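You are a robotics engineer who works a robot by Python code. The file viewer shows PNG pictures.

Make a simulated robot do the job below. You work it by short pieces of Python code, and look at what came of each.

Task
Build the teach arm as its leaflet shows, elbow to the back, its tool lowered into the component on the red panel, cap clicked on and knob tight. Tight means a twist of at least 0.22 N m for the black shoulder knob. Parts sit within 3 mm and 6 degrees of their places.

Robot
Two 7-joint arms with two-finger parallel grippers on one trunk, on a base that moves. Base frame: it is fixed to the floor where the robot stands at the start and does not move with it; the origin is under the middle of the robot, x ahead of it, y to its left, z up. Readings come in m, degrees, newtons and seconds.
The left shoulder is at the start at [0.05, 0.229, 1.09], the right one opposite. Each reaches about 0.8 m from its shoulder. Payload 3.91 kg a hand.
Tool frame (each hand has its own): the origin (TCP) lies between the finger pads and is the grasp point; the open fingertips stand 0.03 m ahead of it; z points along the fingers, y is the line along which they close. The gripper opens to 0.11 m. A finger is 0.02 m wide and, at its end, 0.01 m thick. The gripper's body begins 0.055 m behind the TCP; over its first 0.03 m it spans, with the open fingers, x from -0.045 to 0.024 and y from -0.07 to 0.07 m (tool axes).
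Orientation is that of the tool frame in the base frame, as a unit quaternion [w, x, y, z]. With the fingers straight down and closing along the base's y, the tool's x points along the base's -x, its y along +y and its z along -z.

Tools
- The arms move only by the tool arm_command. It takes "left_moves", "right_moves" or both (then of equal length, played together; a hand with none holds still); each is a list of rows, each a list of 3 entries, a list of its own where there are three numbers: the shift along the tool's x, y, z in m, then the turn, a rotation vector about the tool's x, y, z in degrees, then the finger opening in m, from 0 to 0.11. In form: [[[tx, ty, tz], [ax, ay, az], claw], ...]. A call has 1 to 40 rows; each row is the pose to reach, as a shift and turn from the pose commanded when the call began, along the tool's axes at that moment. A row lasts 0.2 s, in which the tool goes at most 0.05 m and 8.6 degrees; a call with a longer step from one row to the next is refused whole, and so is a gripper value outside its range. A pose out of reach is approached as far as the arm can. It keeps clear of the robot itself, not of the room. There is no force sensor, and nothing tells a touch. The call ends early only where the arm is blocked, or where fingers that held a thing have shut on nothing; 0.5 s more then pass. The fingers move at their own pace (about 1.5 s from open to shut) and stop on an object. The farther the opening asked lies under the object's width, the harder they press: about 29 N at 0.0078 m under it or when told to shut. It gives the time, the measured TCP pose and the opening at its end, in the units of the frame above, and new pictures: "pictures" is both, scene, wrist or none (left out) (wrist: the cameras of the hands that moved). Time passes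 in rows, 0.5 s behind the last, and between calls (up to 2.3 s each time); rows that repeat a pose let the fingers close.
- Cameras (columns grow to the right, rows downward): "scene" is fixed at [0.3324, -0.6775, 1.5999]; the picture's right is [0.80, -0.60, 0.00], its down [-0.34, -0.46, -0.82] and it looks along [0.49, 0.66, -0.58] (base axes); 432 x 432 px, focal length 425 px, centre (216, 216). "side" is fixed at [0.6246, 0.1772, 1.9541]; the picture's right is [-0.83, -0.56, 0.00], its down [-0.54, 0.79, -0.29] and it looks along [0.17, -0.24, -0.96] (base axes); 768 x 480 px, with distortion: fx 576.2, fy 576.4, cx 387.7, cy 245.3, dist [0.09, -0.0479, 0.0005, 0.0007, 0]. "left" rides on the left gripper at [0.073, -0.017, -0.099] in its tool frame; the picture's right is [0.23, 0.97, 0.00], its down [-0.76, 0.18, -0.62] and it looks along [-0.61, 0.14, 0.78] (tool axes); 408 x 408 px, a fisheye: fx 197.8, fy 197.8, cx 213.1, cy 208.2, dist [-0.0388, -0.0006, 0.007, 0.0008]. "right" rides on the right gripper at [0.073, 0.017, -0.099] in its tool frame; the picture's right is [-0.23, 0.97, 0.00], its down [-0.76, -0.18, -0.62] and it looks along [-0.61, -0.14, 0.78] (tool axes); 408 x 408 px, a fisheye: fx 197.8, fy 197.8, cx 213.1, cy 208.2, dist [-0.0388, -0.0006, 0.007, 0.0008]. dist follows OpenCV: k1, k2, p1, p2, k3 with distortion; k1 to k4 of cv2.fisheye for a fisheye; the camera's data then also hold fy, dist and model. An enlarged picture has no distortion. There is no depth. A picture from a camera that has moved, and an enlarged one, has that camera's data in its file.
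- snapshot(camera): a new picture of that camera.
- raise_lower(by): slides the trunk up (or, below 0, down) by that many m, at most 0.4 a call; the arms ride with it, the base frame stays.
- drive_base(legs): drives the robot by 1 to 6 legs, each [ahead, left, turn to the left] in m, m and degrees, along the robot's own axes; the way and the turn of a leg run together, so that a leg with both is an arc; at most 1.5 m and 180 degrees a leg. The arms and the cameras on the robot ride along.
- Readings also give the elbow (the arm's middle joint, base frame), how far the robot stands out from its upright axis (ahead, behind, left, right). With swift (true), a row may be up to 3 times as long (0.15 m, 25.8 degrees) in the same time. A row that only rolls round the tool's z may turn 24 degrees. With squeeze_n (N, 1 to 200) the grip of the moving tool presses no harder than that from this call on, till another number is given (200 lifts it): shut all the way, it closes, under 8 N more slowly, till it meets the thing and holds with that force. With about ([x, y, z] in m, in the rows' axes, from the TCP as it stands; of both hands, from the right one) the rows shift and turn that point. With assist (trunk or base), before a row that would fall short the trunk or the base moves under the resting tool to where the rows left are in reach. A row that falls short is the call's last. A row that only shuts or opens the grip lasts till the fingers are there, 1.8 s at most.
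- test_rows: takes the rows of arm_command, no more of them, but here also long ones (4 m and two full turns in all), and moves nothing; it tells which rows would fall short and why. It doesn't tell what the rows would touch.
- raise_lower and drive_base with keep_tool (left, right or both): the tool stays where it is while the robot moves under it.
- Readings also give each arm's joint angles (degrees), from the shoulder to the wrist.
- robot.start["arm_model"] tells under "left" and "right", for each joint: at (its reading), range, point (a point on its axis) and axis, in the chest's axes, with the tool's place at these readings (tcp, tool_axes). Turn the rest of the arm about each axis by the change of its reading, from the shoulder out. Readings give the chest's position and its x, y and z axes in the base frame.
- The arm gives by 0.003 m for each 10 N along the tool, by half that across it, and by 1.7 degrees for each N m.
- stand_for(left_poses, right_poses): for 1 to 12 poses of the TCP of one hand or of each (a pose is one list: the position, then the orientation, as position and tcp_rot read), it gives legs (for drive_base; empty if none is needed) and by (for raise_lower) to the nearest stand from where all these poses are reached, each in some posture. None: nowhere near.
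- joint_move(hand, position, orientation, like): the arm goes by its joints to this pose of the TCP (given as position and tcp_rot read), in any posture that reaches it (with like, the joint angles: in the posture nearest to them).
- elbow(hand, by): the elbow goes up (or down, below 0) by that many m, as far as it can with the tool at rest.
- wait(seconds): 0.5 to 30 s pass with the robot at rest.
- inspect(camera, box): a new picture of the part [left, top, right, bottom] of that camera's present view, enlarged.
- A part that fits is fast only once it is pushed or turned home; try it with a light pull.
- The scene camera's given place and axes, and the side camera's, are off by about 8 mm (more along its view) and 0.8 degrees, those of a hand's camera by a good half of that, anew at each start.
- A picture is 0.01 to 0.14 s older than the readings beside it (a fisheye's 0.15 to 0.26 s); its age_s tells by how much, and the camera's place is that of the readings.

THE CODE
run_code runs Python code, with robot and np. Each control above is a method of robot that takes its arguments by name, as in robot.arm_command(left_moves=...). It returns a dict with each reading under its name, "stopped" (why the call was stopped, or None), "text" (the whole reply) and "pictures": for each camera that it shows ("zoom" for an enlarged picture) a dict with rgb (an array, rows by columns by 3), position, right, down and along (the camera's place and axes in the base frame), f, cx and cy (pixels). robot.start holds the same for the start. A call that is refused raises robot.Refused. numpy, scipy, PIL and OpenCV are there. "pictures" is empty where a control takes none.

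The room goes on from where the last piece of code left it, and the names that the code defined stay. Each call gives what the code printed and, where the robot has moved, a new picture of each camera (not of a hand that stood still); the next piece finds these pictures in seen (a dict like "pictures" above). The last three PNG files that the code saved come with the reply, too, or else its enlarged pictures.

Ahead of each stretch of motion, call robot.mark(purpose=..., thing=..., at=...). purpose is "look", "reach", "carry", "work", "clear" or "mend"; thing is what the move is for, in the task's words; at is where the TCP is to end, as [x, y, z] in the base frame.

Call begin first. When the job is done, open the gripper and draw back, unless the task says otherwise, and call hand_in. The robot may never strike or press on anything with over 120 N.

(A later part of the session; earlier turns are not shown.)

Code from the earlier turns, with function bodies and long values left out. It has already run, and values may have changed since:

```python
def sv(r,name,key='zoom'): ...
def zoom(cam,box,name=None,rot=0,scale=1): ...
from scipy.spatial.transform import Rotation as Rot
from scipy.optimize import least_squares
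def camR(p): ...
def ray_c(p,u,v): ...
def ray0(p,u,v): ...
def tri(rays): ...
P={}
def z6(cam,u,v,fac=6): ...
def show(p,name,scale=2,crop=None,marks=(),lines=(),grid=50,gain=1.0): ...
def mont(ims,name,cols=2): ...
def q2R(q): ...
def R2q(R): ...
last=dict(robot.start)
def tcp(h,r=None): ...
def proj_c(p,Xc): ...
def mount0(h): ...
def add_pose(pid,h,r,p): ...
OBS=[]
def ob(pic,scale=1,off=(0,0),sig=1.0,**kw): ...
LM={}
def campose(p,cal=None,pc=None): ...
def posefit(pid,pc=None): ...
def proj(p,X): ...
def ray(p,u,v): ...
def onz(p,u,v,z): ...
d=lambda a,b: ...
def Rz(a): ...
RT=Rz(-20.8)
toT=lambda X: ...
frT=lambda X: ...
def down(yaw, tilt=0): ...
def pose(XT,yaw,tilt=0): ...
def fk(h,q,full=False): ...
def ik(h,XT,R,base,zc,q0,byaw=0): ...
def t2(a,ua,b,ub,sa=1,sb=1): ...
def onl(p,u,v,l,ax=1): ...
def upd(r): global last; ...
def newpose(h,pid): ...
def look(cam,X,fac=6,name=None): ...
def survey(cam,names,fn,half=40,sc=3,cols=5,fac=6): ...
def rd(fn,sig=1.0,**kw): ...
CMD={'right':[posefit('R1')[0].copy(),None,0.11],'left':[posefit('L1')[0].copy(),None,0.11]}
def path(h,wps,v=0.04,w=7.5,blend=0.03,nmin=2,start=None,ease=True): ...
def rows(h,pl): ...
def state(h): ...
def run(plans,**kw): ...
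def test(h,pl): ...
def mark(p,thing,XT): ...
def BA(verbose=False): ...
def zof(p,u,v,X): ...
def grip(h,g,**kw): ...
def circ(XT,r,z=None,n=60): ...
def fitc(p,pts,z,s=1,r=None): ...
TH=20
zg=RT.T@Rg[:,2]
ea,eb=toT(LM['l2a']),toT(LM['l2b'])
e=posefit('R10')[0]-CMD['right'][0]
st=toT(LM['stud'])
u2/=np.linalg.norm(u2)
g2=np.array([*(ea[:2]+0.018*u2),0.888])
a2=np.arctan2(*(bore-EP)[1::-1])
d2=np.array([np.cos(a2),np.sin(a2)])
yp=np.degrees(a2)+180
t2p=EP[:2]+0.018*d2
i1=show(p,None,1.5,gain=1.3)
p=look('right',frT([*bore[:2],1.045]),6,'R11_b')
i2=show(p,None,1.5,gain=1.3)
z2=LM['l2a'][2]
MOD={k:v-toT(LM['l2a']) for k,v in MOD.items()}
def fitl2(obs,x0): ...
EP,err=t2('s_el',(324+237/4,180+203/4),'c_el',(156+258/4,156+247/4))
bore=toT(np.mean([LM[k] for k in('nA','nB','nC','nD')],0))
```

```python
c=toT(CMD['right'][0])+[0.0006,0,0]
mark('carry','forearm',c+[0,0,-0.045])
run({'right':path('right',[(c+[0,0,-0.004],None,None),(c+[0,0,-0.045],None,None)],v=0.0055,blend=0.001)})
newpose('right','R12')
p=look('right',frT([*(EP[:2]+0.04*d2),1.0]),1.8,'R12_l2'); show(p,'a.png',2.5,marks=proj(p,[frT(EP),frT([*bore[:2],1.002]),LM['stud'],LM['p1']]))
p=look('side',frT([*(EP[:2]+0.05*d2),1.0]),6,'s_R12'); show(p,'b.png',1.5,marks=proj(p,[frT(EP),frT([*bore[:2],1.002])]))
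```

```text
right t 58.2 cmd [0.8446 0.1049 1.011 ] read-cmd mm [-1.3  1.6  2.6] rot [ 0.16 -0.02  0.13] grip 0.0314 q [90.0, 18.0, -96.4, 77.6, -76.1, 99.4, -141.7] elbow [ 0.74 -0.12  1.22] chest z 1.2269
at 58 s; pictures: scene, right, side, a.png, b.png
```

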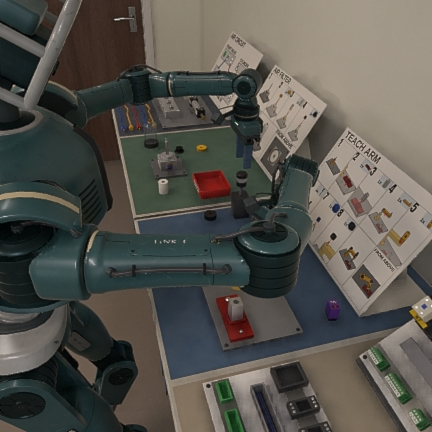

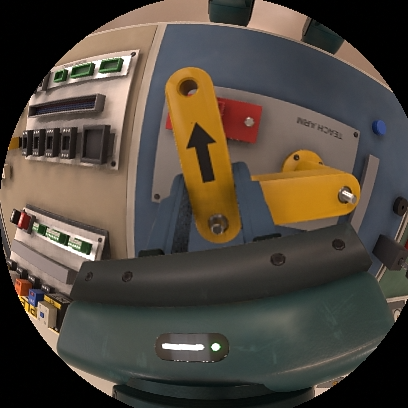

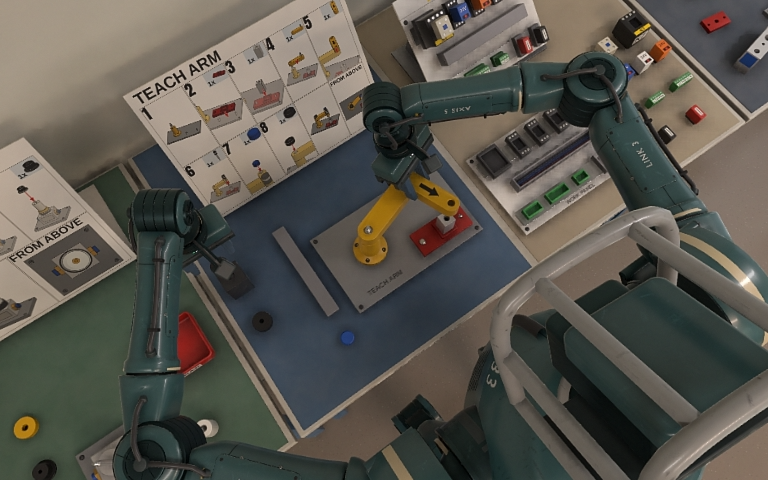

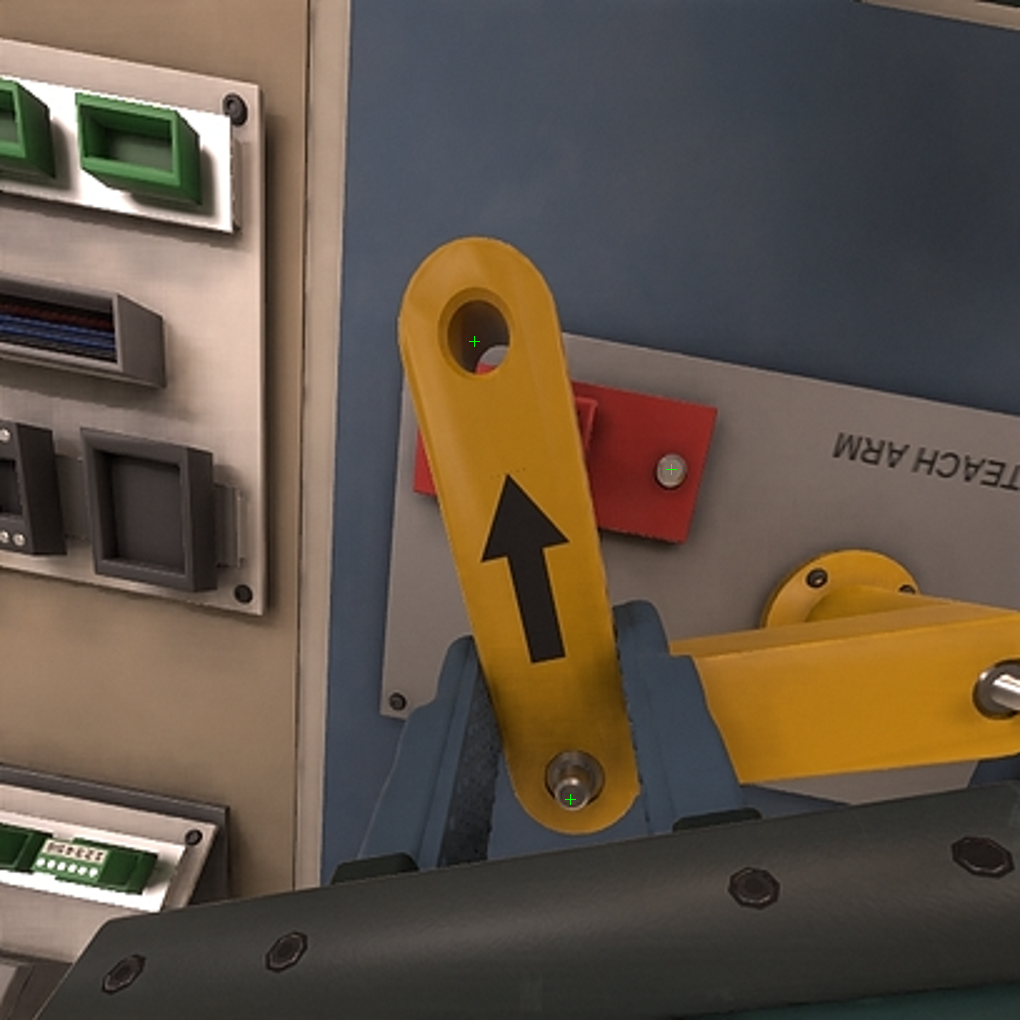

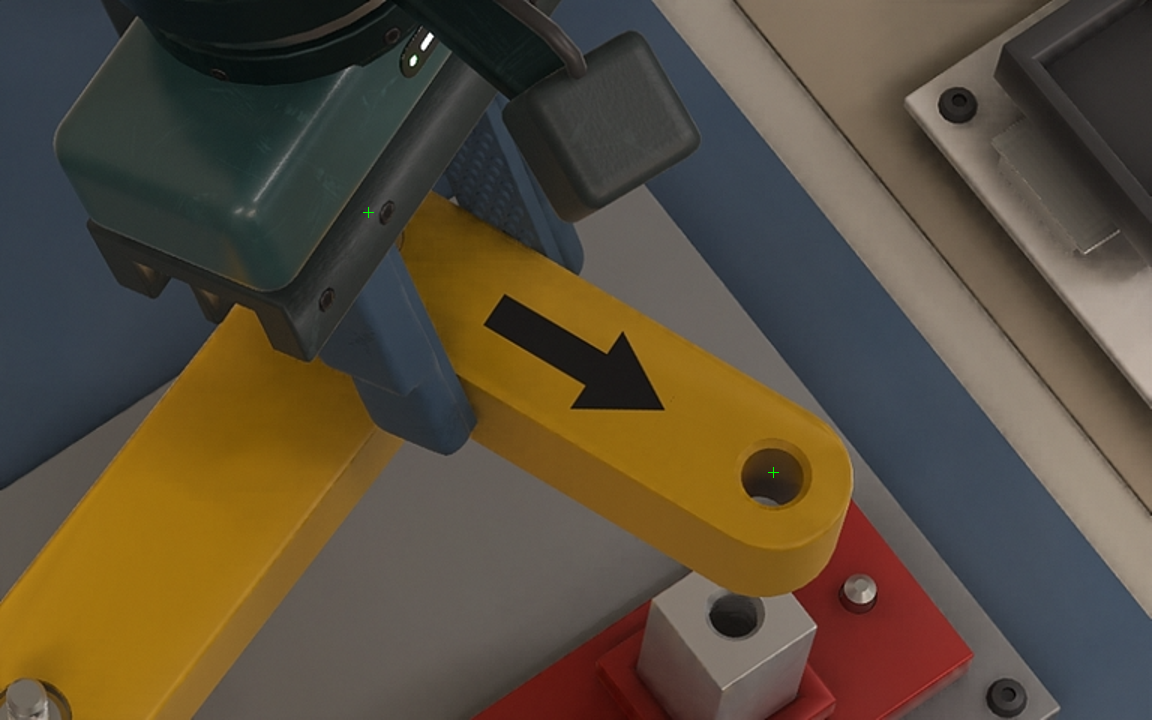

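```python
c=toT(CMD['right'][0]); Rr=CMD['right'][1]; zt_=RT.T@Rr[:,2]
pr=path('right',[(c+[0.005,0.002,0.07],None,None),([0.80,-0.12,1.09],down(-30,-8),None),([0.72,-0.34,1.06],down(-80),None)],v=[0.022,0.04,0.04],blend=0.02,start=(CMD['right'][0],Rr,0.05))
test('right',pr)
mark('clear','forearm',[0.72,-0.34,1.06])
grip('right',0.05)
run({'right':pr})
newpose('left','L7'); state('left')
tl=toT(LM['tool']); print(tl)
p=look('left',frT(tl-[0,0,0.03]),4,'L7_t'); i1=show(p,None,2,lines=[proj(p,circ(tl,0.0145))],gain=1.6)
p=look('scene',frT(tl-[0,0,0.03]),6,'c_t'); i2=show(p,None,4,crop=(136,116,296,320),lines=[proj(p,circ(tl,0.0145))],gain=1.6); mont([i1,i2],'a.png')
H=frT([*bore[:2],1.002])
p=look('side',frT([*(EP[:2]+0.05*d2),1.0]),6,'s_a'); show(p,'b.png',1.5,marks=proj(p,[frT(EP),H]))
p=look('scene',frT([*(EP[:2]+0.05*d2),0.975]),6,'c_a'); show(p,'c.png',2.5,marks=proj(p,[frT(EP),H,frT(bore)]))
```

```text
every row is in reach
right t 59.0 cmd [0.8446 0.1049 1.011 ] read-cmd mm [-2.3 -1.6  2.1] rot [0.23 0.13 0.11] grip 0.0507 q [89.9, 18.2, -96.4, 77.9, -76.2, 99.4, -141.7] elbow [ 0.74 -0.12  1.22] chest z 1.2269
right t 63.4 cmd [ 0.72 -0.34  1.06] read-cmd mm [-1.3  0.5  2.5] rot [ 0.26 -0.01 -0.07] grip 0.0507 q [99.1, 97.5, -93.3, 103.5, -89.6, 95.8, -93.1] elbow [ 0.42 -0.36  1.22] chest z 1.2264
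left t 63.4 cmd [0.9126 0.4717 1.06  ] read-cmd mm [ 0.6  0.5 -0.5] rot [ 0.02 -0.11  0.07] grip 0.0543 q [85.0, 46.2, -78.0, 82.4, 85.4, -97.7, 34.9] elbow [0.66 0.63 1.21] chest z 1.2264
[0.9123 0.4726 0.9922]
at 63 s; pictures: scene, right, side, a.png, b.png, c.png
```

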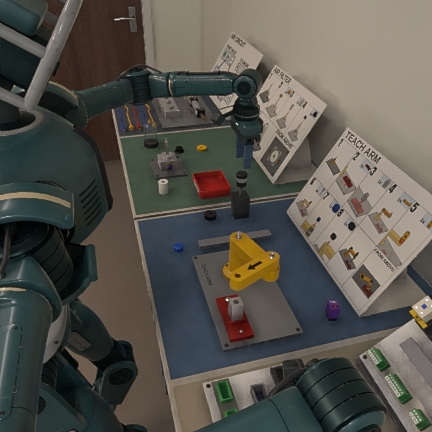

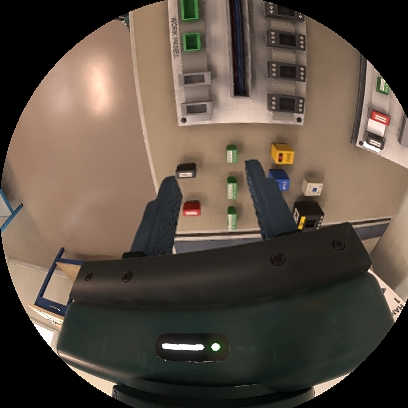

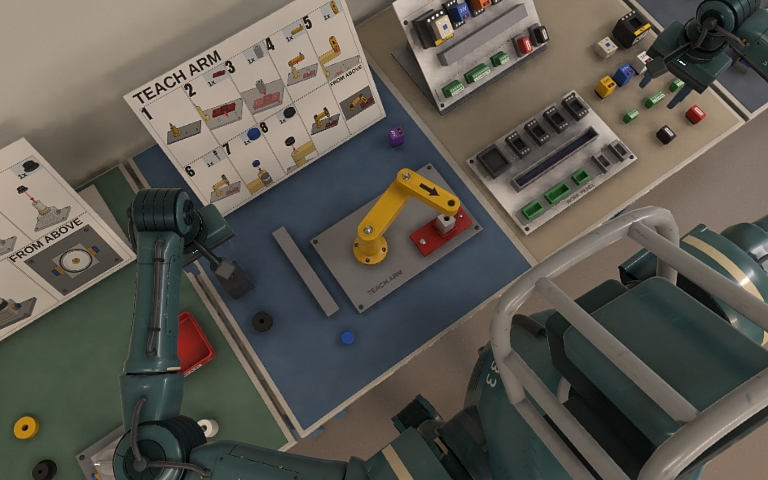

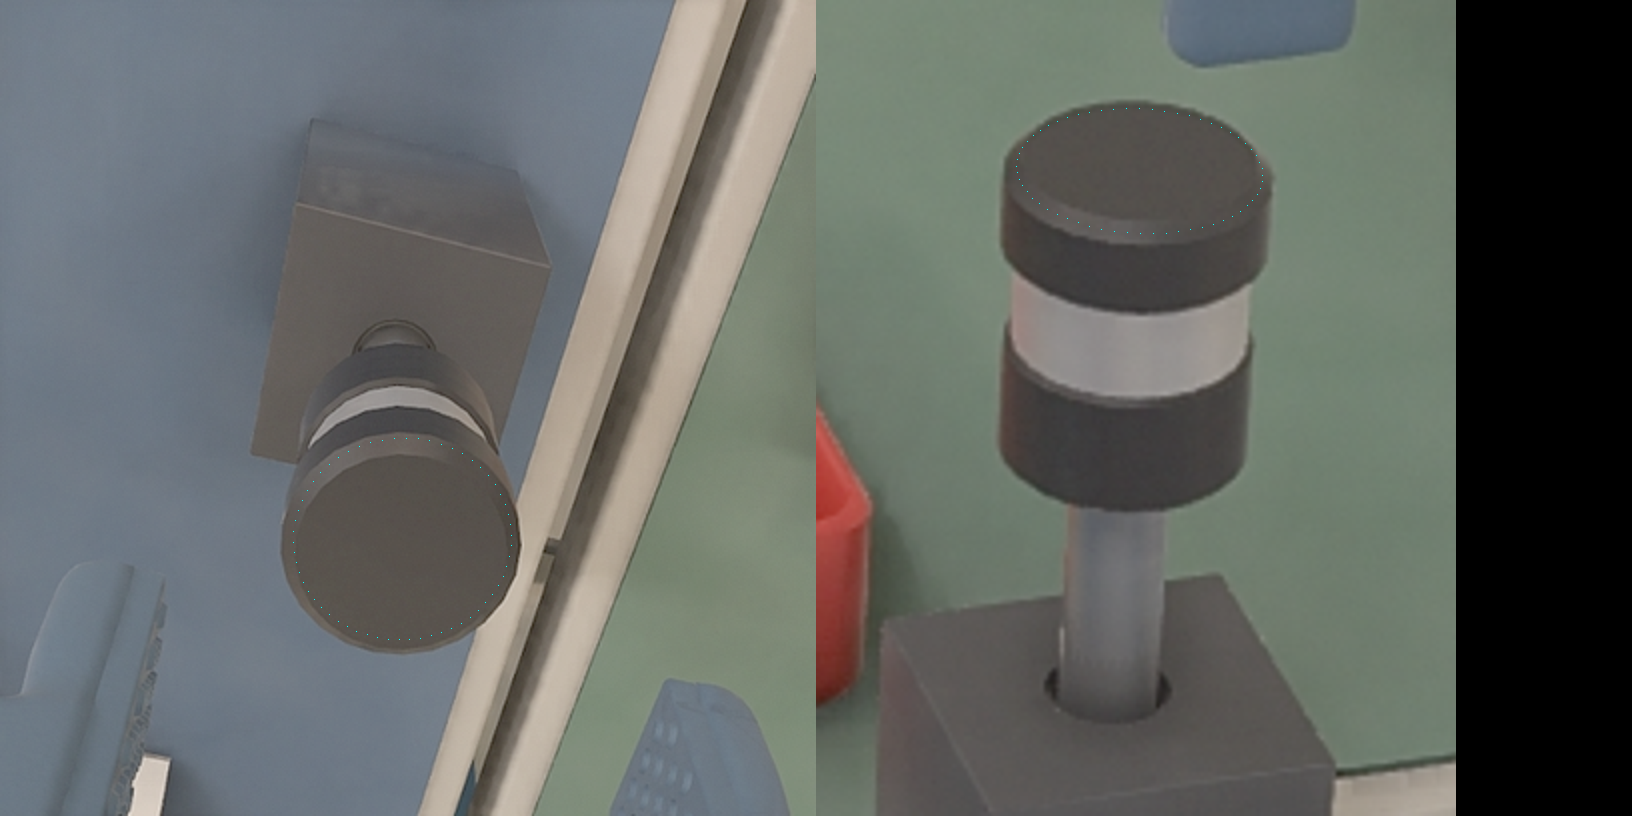

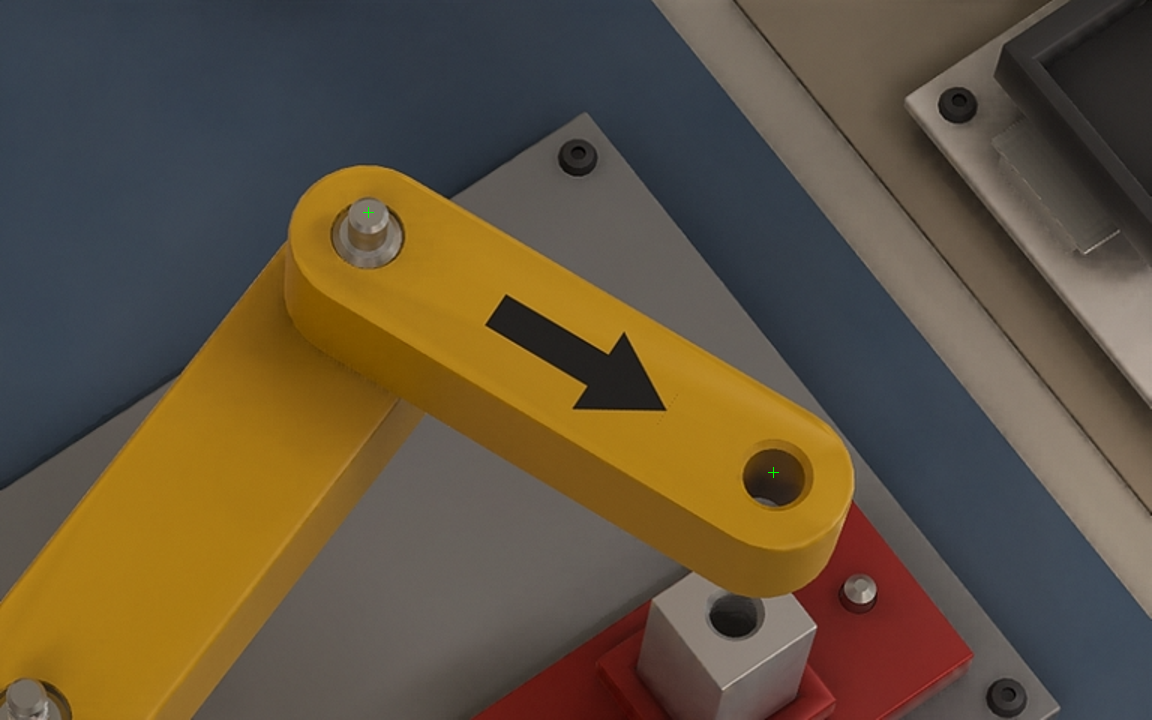

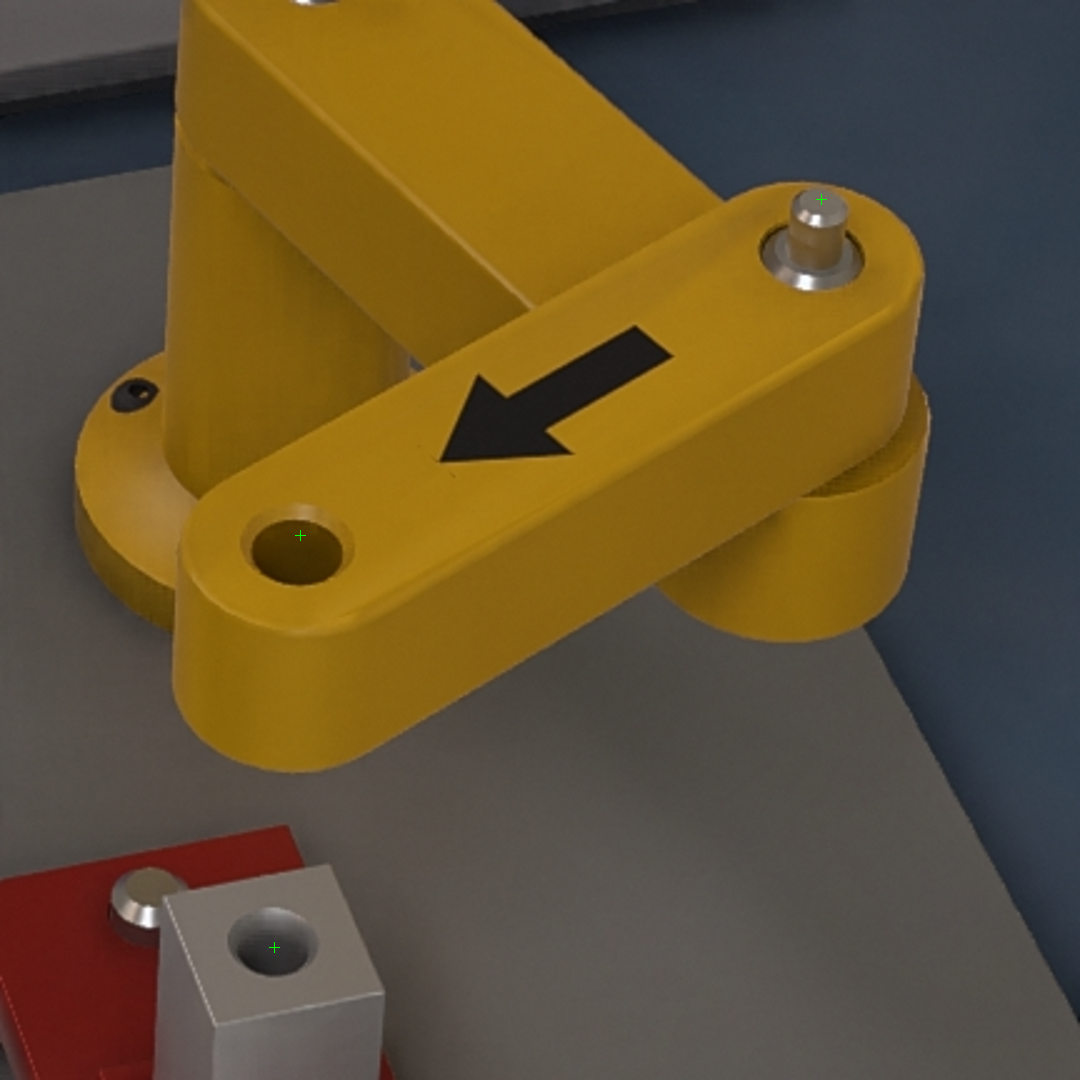

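```python
OBS[:]=[o for o in OBS if o[1]!='tool' or o[0]=='s_tool']
ob('L7_t',2,tool=(401,553),hA=(551,266),hB=(296,204),hC=(250,454),hB0=(312,120)); ob('c_t',4,(816-136*4,-116*4),tool=(1138,162),hC=(1335,765),hA=(882,621))
ob('s_a',1.5,H=(774.5,475),E=(368.5,212),ztip=(667,410)); ob('c_a',2.5,H=(298,544),E=(820,201),ztip=(439,462),nD=(163,897),nA=(330,865),nB=(384,991),nC=(216,1024))
LM.pop('hB',None); ob('s_tool',hB=(421,142))
BA(); tl=toT(LM['tool']); H=toT(LM['H']); bore=toT(np.mean([LM[k] for k in('nA','nB','nC','nD')],0)); print(tl,'H',H,'bore',bore,'E',toT(LM['E']),'holder',toT((LM['hA']+LM['hC'])/2))
e=posefit('L7')[0]-CMD['left'][0]; print('pose-cmd',toT(e)*1000)
w_t=[([*tl[:2],1.07],None,None),([tl[0]-.005,tl[1]-.02,1.15],None,None),([0.82,0.26,1.175],None,None),([*H[:2],1.17],None,None),([*H[:2],1.146],None,None)]
test('left',path('left',[([*tl[:2],0.99],None,None)]+w_t+[([*H[:2],1.04],None,None)]))
```

```text
rms 0.52 bad [('s_sock', 'p2', [-0.0, 2.4]), ('s_R8', 'vh', [-1.0, 2.4]), ('R4_c4', 'c4', [0.2, 3.1]), ('R7_l1', 'p2', [1.3, 0.1])] finger res [-0.7 -0.5  0.7  0.3 -0.7  0.8 -1.   1.6  1.  -0.3  0.9  0.8 -0.4 -1.  -1.1  0.4]
scene [6.2 3.2 1. ] [-0.82  0.22 -0.93] sd [1.1 1.1 1.3]
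side [-1.8 -2.7  6.8] [ 0.52 -0.22  0.2 ] sd [1.5 1.4 1.1]
left [ 4.9 -4.1  0.8] [ 0.04 -0.06  0.11] sd [0.4 0.3 0.5]
right [-1.5 -0.1  3.3] [-0.08  0.26 -0.03] sd [0.3 0.3 0.4]
sd p1 [0.2665 0.2693 0.5546]
[0.9121 0.4724 0.9935] H [0.7723 0.0757 1.0008] bore [0.7725 0.0762 0.9221] E [0.8607 0.1118 1.0123] holder [0.9122 0.4723 0.919 ]
pose-cmd [-0.0995  0.3571 -0.6462]
every row is in reach
at 63 s; pictures: scene, side
```

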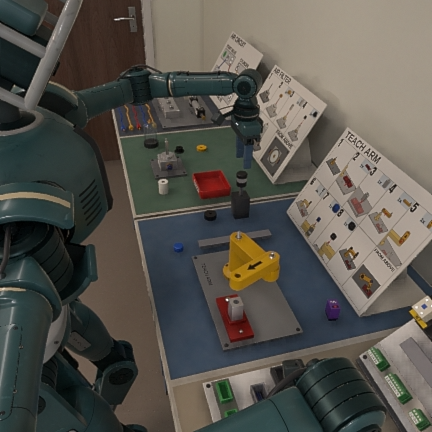

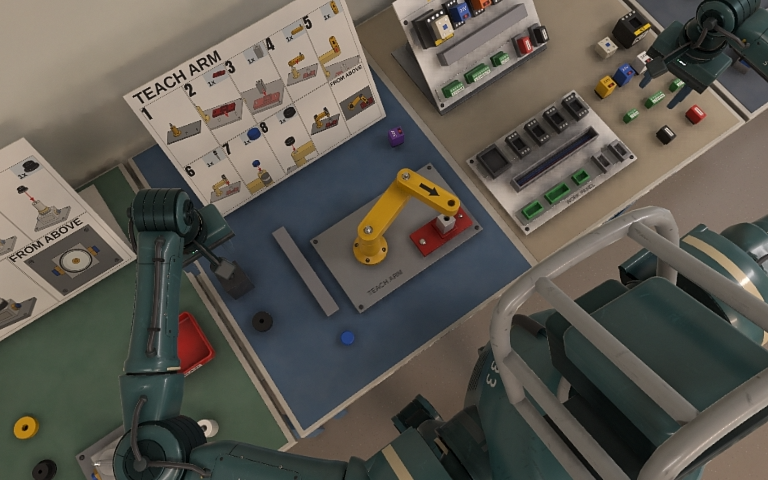

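```python
CMD['left'][0]=CMD['left'][0]+e
mark('reach','tool',[*tl[:2],0.99])
run({'left':path('left',[([*tl[:2],0.99],None,0.046)],v=0.018)})
grip('left',0.0)
assert 0.028<last['left_gripper_width']<0.035
mark('carry','tool',[*H[:2],1.04])
w_t=[([*tl[:2],1.085],None,None),([tl[0]-.005,tl[1]-.02,1.15],None,None),([0.82,0.26,1.175],None,None),([*H[:2],1.172],None,None),([*H[:2],1.147],None,None)]
run({'left':path('left',w_t,v=[0.018,0.035,0.04,0.035,0.012],blend=0.02)})
newpose('left','L8')
p=look('left',frT(H+[0,0,0.03]),3,'L8_t'); show(p,'a.png',2.5,marks=proj(p,[LM[k] for k in('H','p1','p2','sc3','nC','nD')]),gain=1.3)
p=look('scene',frT(H+[0,0,0.045]),6,'c_L8'); show(p,'b.png',2.5,marks=proj(p,[LM['H']]),gain=1.3)
p=look('side',frT(H+[0,0,0.03]),6,'s_L8'); show(p,'c.png',3,crop=(234,90,534,390),marks=proj(p,[LM['H']]),gain=1.3)
```

```text
left t 65.1 cmd [0.9121 0.4724 0.99  ] read-cmd mm [ 0.1  0.4 -0.4] rot [0.   0.   0.07] grip 0.0455 q [77.7, 46.2, -79.4, 81.9, 81.4, -90.4, 34.3] elbow [0.65 0.63 1.18] chest z 1.2264
left t 65.9 cmd [0.9121 0.4724 0.99  ] read-cmd mm [ 0.1  0.4 -0.4] rot [0.   0.   0.07] grip 0.0308 q [77.7, 46.2, -79.4, 81.9, 81.4, -90.4, 34.4] elbow [0.65 0.63 1.18] chest z 1.2264
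left t 70.6 cmd [0.7723 0.0757 1.147 ] read-cmd mm [ 0.8 -0.6 -0.4] rot [-0.02  0.11  0.07] grip 0.0308 q [104.4, -4.5, -85.7, 80.4, 103.6, -95.4, 85.5] elbow [0.73 0.37 1.3 ] chest z 1.2266
at 71 s; pictures: scene, left, side, a.png, b.png, c.png
```

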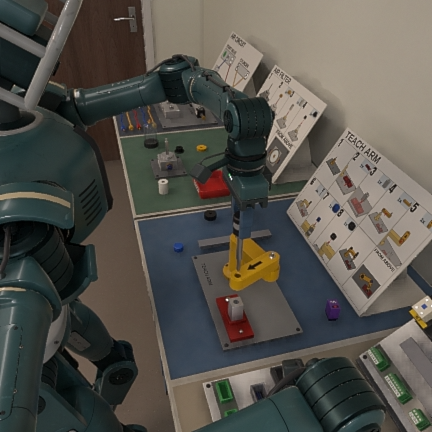

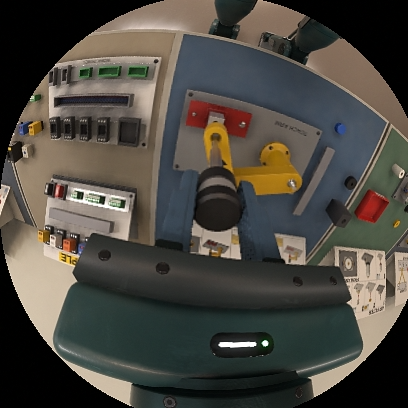

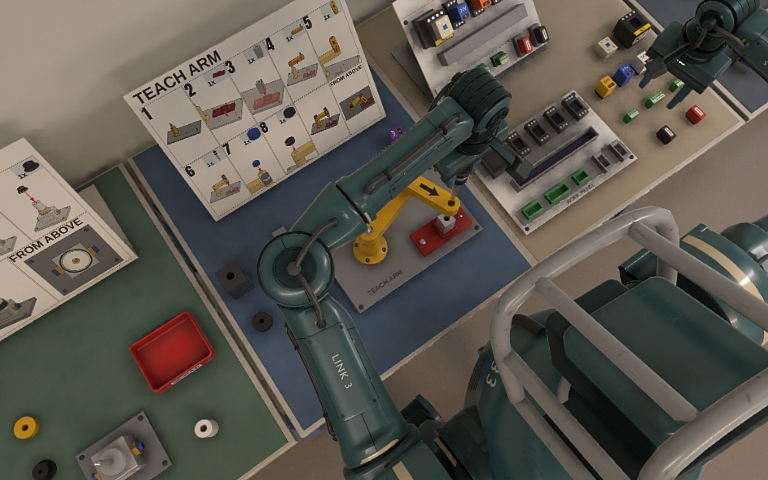

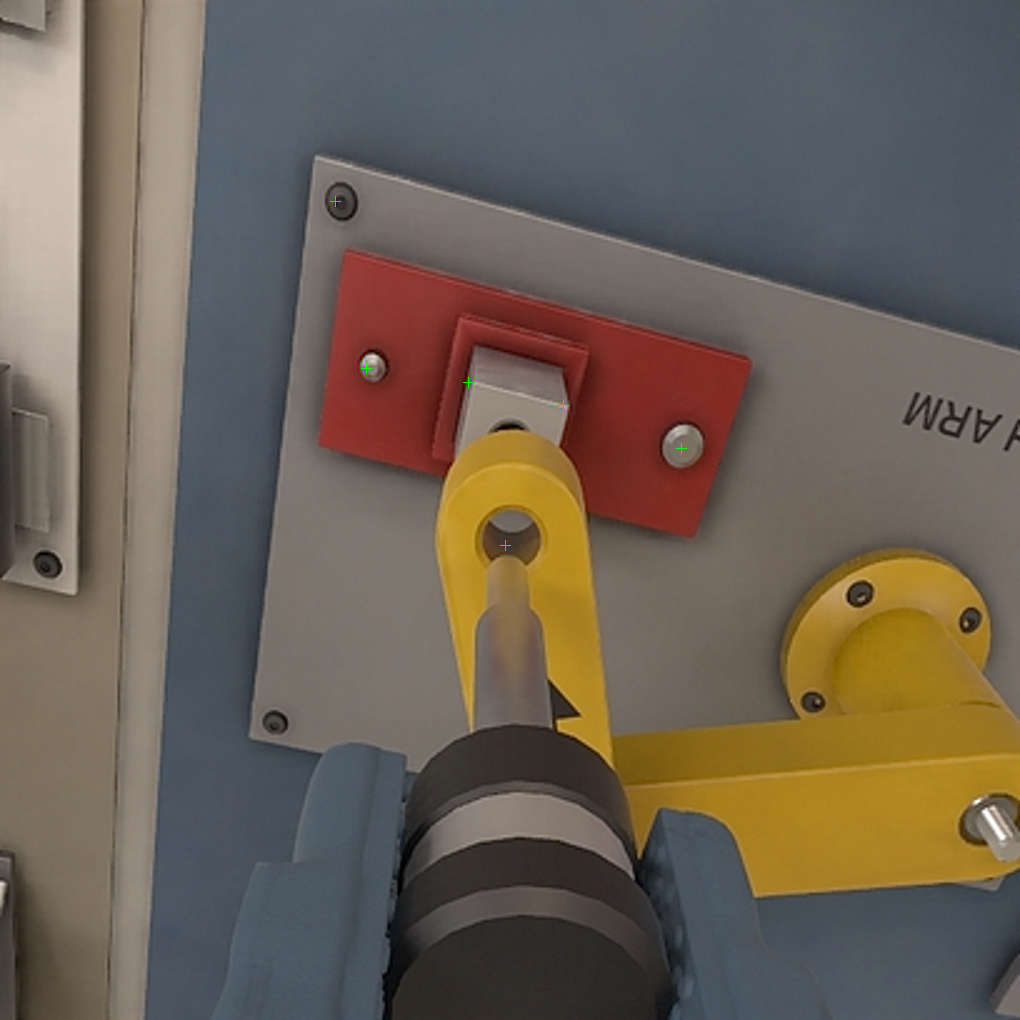

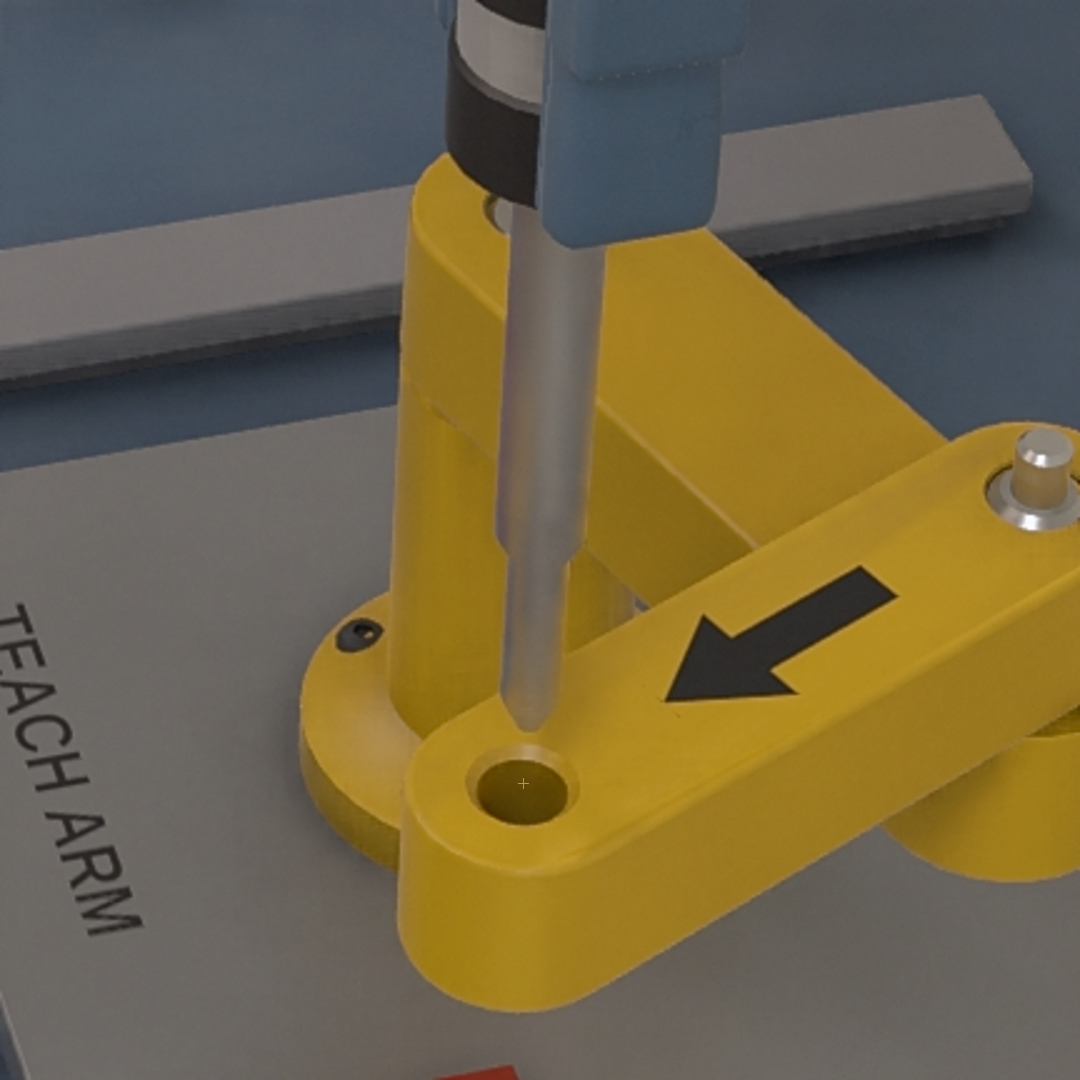

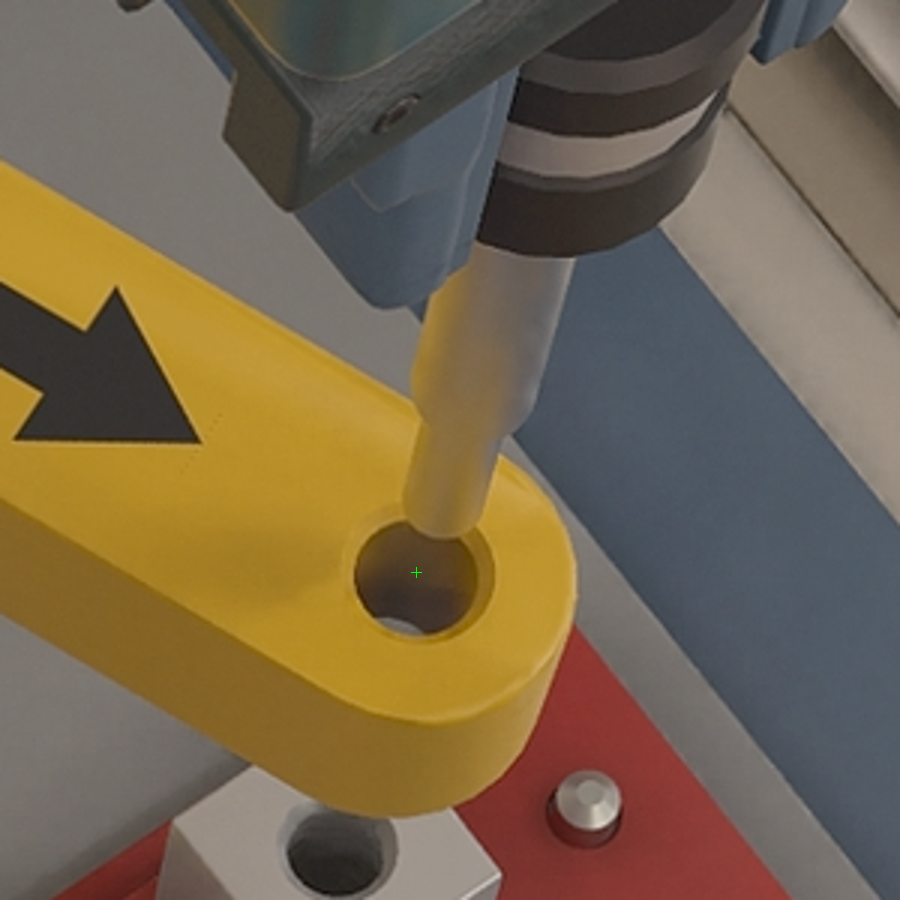

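```python
ob('L8_t',2.5,sig=0.6,H=(511,541),sc3=(340,201),p2=(371,367),p1=(683,446),sc4=(273,724),nC=(472,381),nD=(569,406),f3=(862,595),f2=(972,622),stud=(1008,847))
BA(); H=toT(LM['H'])
def plane(pic,a,b,s,off=(0,0)):
    o,d1=ray(P[pic],a[0]/s+off[0],a[1]/s+off[1]); _,d2=ray(P[pic],b[0]/s+off[0],b[1]/s+off[1]); n=np.cross(d1,d2); n/=np.linalg.norm(n); return toT(n),n@o
def axis_at(pls,z): return np.linalg.lstsq(np.array([n[:2] for n,d in pls]),np.array([d-n[2]*z for n,d in pls]),rcond=None)[0]
pls=[plane('c_L8',(532,680),(558,260),2.5),plane('L8_t',(508,590),(530,985),2.5)]
print(H,[axis_at(pls,z) for z in(1.02,1.06,1.11)])
print(t2('c_L8',(531.5,690),'s_L8',(234*3+445,90*3+497),2.5,3)); print('tip z',zof(P['c_L8'],529/2.5,726/2.5,LM['H']),toT(posefit('L8')[0]))
print('head bottom',zof(P['c_t'],136+(1123-816)/4,116+447/4,LM['tool']))
```

```text
rms 0.55 bad [('s_sock', 'p2', [-0.1, 2.4]), ('s_R8', 'vh', [-1.0, 2.4]), ('R4_c4', 'c4', [0.2, 3.1]), ('R7_l1', 'p2', [1.3, 0.1]), ('L8_t', 'stud', [1.8, 1.2])] finger res [-0.8 -0.4  0.6  0.5 -0.6  0.9 -0.8  1.7  1.4 -0.3  1.2  0.7 -0.5 -1.1 -1.2  0.2]
scene [6.3 3.6 0.4] [-0.82  0.23 -0.93] sd [1.1 1.1 1.3]
side [-2.4 -3.   6.1] [ 0.53 -0.25  0.2 ] sd [1.5 1.4 1.1]
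left [ 5.  -4.2  0.6] [ 0.02 -0.03  0.11] sd [0.4 0.3 0.5]
right [-1.5 -0.1  3.5] [-0.08  0.27 -0.02] sd [0.3 0.3 0.4]
sd p1 [0.2642 0.2618 0.5399]
[0.7722 0.0758 1.0007] [array([0.7723, 0.075 ]), array([0.7724, 0.0754]), array([0.7725, 0.0759])]
(array([0.7722, 0.0746, 1.0189]), 0.01)
tip z 1.0113338284665856 [0.7724 0.0753 1.1483]
head bottom 0.9541437341851713
at 71 s; pictures: none, as the robot has not moved
```

```python
c=toT(CMD['left'][0])+[0,0.0008,0]
mark('carry','tool',c+[0,0,-0.111])
run({'left':path('left',[(c+[0,0,-0.007],None,None),(c+[0,0,-0.111],None,None)],v=0.007,blend=0.001)})
newpose('left','L9')
p=look('left',frT(H+[0,0,-0.01]),3,'L9_t'); show(p,'a.png',2,gain=1.3)
p=look('scene',frT(H+[0,0,-0.035]),5,'c_L9'); show(p,'b.png',2.5,marks=proj(p,[LM[k] for k in('H','E','nA','nB','nC','nD','ztip')]),gain=1.3)
```

```text
left t 74.5 cmd [0.7723 0.0765 1.036 ] read-cmd mm [-1.6 -1.  -0.4] rot [ 0.04 -0.23  0.07] grip 0.0308 q [94.5, -4.1, -94.7, 84.7, 94.8, -85.5, 87.9] elbow [0.74 0.37 1.25] chest z 1.2268
at 75 s; pictures: scene, left, side, a.png, b.png
```

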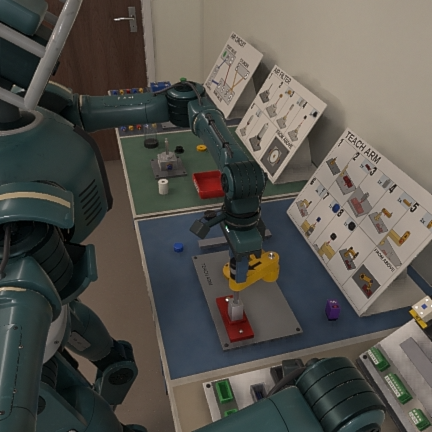

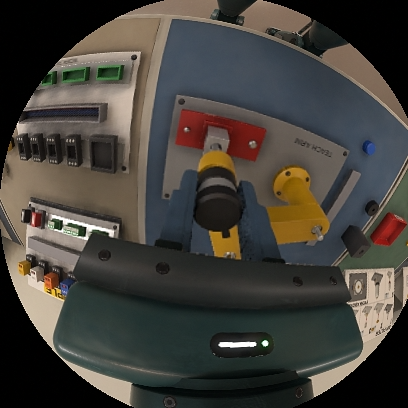

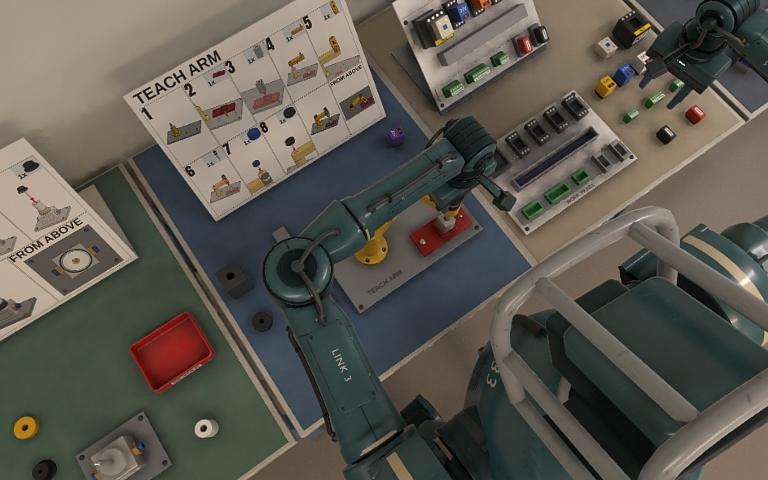

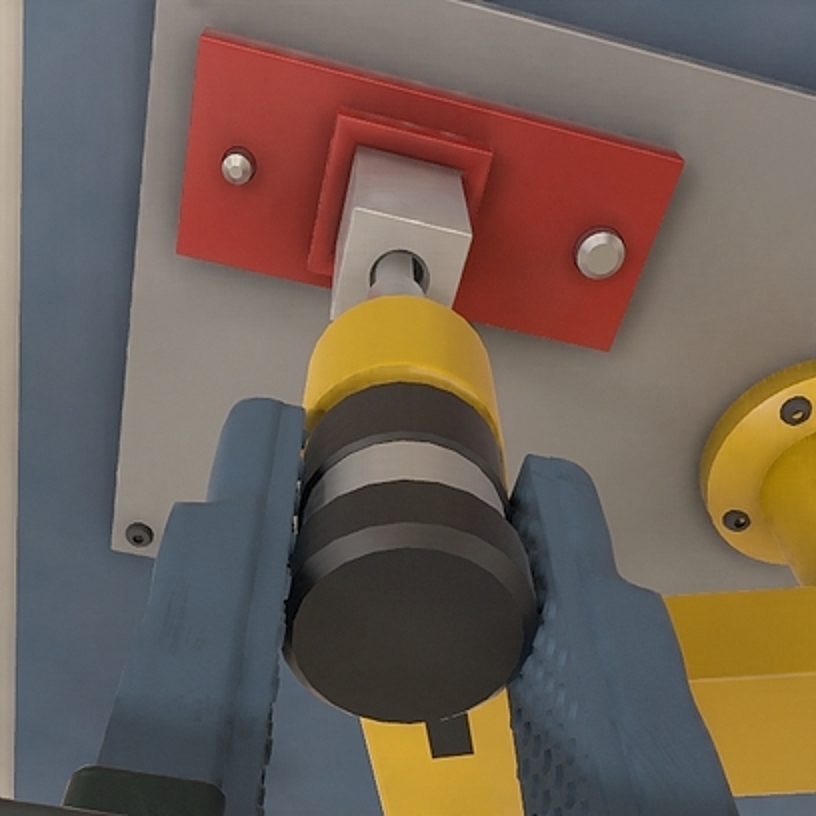

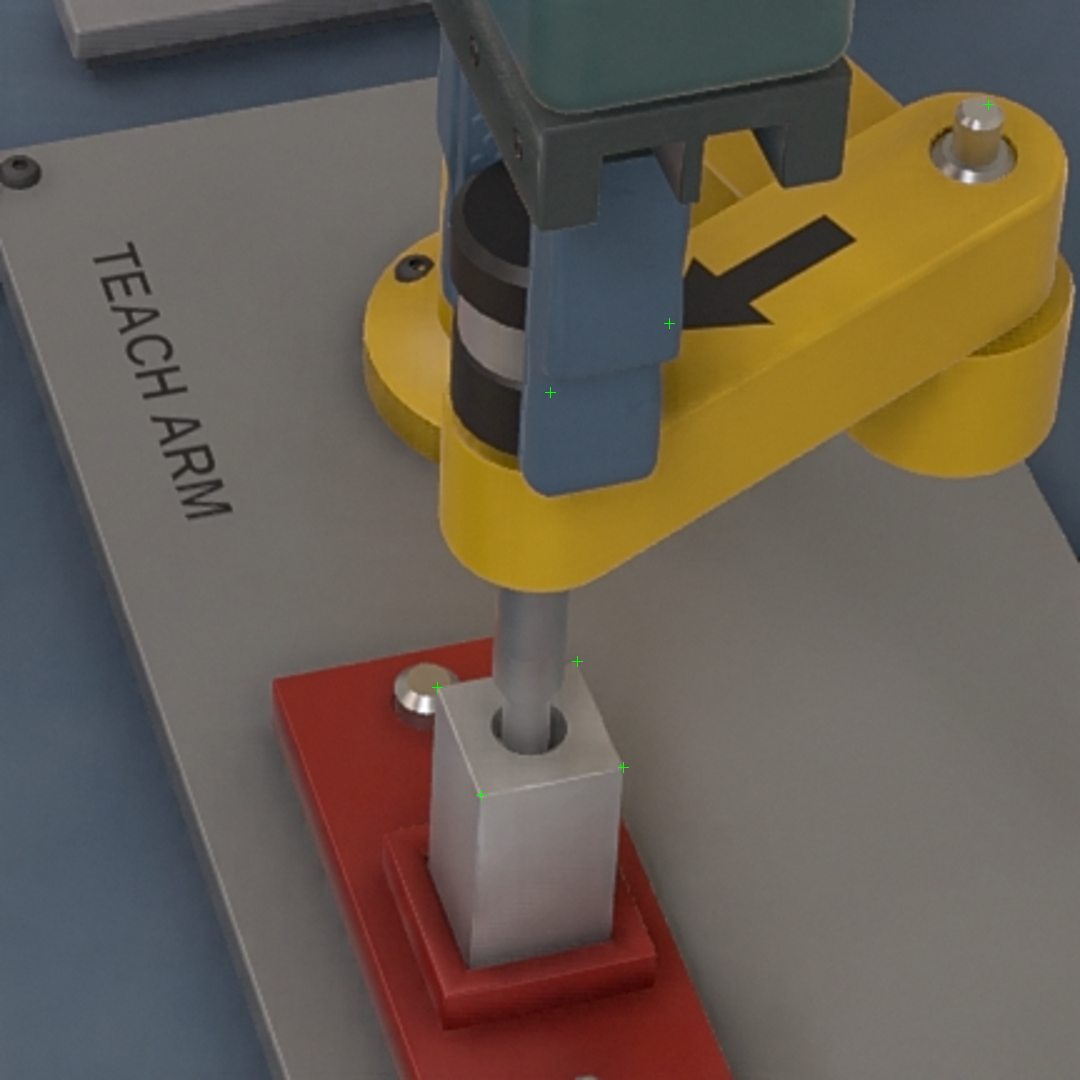

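```python
c=toT(CMD['left'][0]); cp=toT(LM['cap']); print(cp)
mark('clear','tool',c+[0,0,0.06])
grip('left',0.05)
mark('reach','cap',[*cp[:2],0.884])
run({'left':path('left',[(c+[0,0,0.065],None,None),([0.73,0.2,1.09],None,None),([*cp[:2],1.0],None,0.046),([*cp[:2],0.918],None,None)],v=[0.022,0.04,0.04,0.025],blend=0.02)})
newpose('left','L10')
p=look('left',LM['cap'],4,'L10_c'); i1=show(p,None,2,lines=[proj(p,circ(cp,0.0118))],gain=1.3)
p=look('scene',LM['cap'],6,'c_L10'); i2=show(p,None,4,crop=(136,116,296,320),lines=[proj(p,circ(cp,0.0118))],gain=1.3); mont([i1,i2],'a.png')
survey('left',['sc1','c1','knob','f2'],'b.png',half=60,sc=2,cols=4)
p=look('scene',frT(H+[0.01,0,-0.025]),5,'c_L10b'); show(p,'c.png',2.5,marks=proj(p,[LM[k] for k in('E','nA','nB','nC','nD','ztip')]),gain=1.3)
```

```text
[0.7012 0.3572 0.8645]
left t 75.3 cmd [0.7723 0.0765 1.036 ] read-cmd mm [-1.7 -0.1 -0.7] rot [ 0.04 -0.23  0.07] grip 0.05 q [94.4, -4.1, -94.8, 84.7, 94.7, -85.4, 87.9] elbow [0.74 0.37 1.25] chest z 1.2268
left t 79.0 cmd [0.7012 0.3572 0.918 ] read-cmd mm [0.3 1.  0.9] rot [-0.15  0.2   0.18] grip 0.0469 q [82.0, 50.0, -107.2, 128.6, 71.2, -75.4, 81.3] elbow [0.64 0.64 1.19] chest z 1.2268
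at 79 s; pictures: scene, left, side, a.png, b.png, c.png
```

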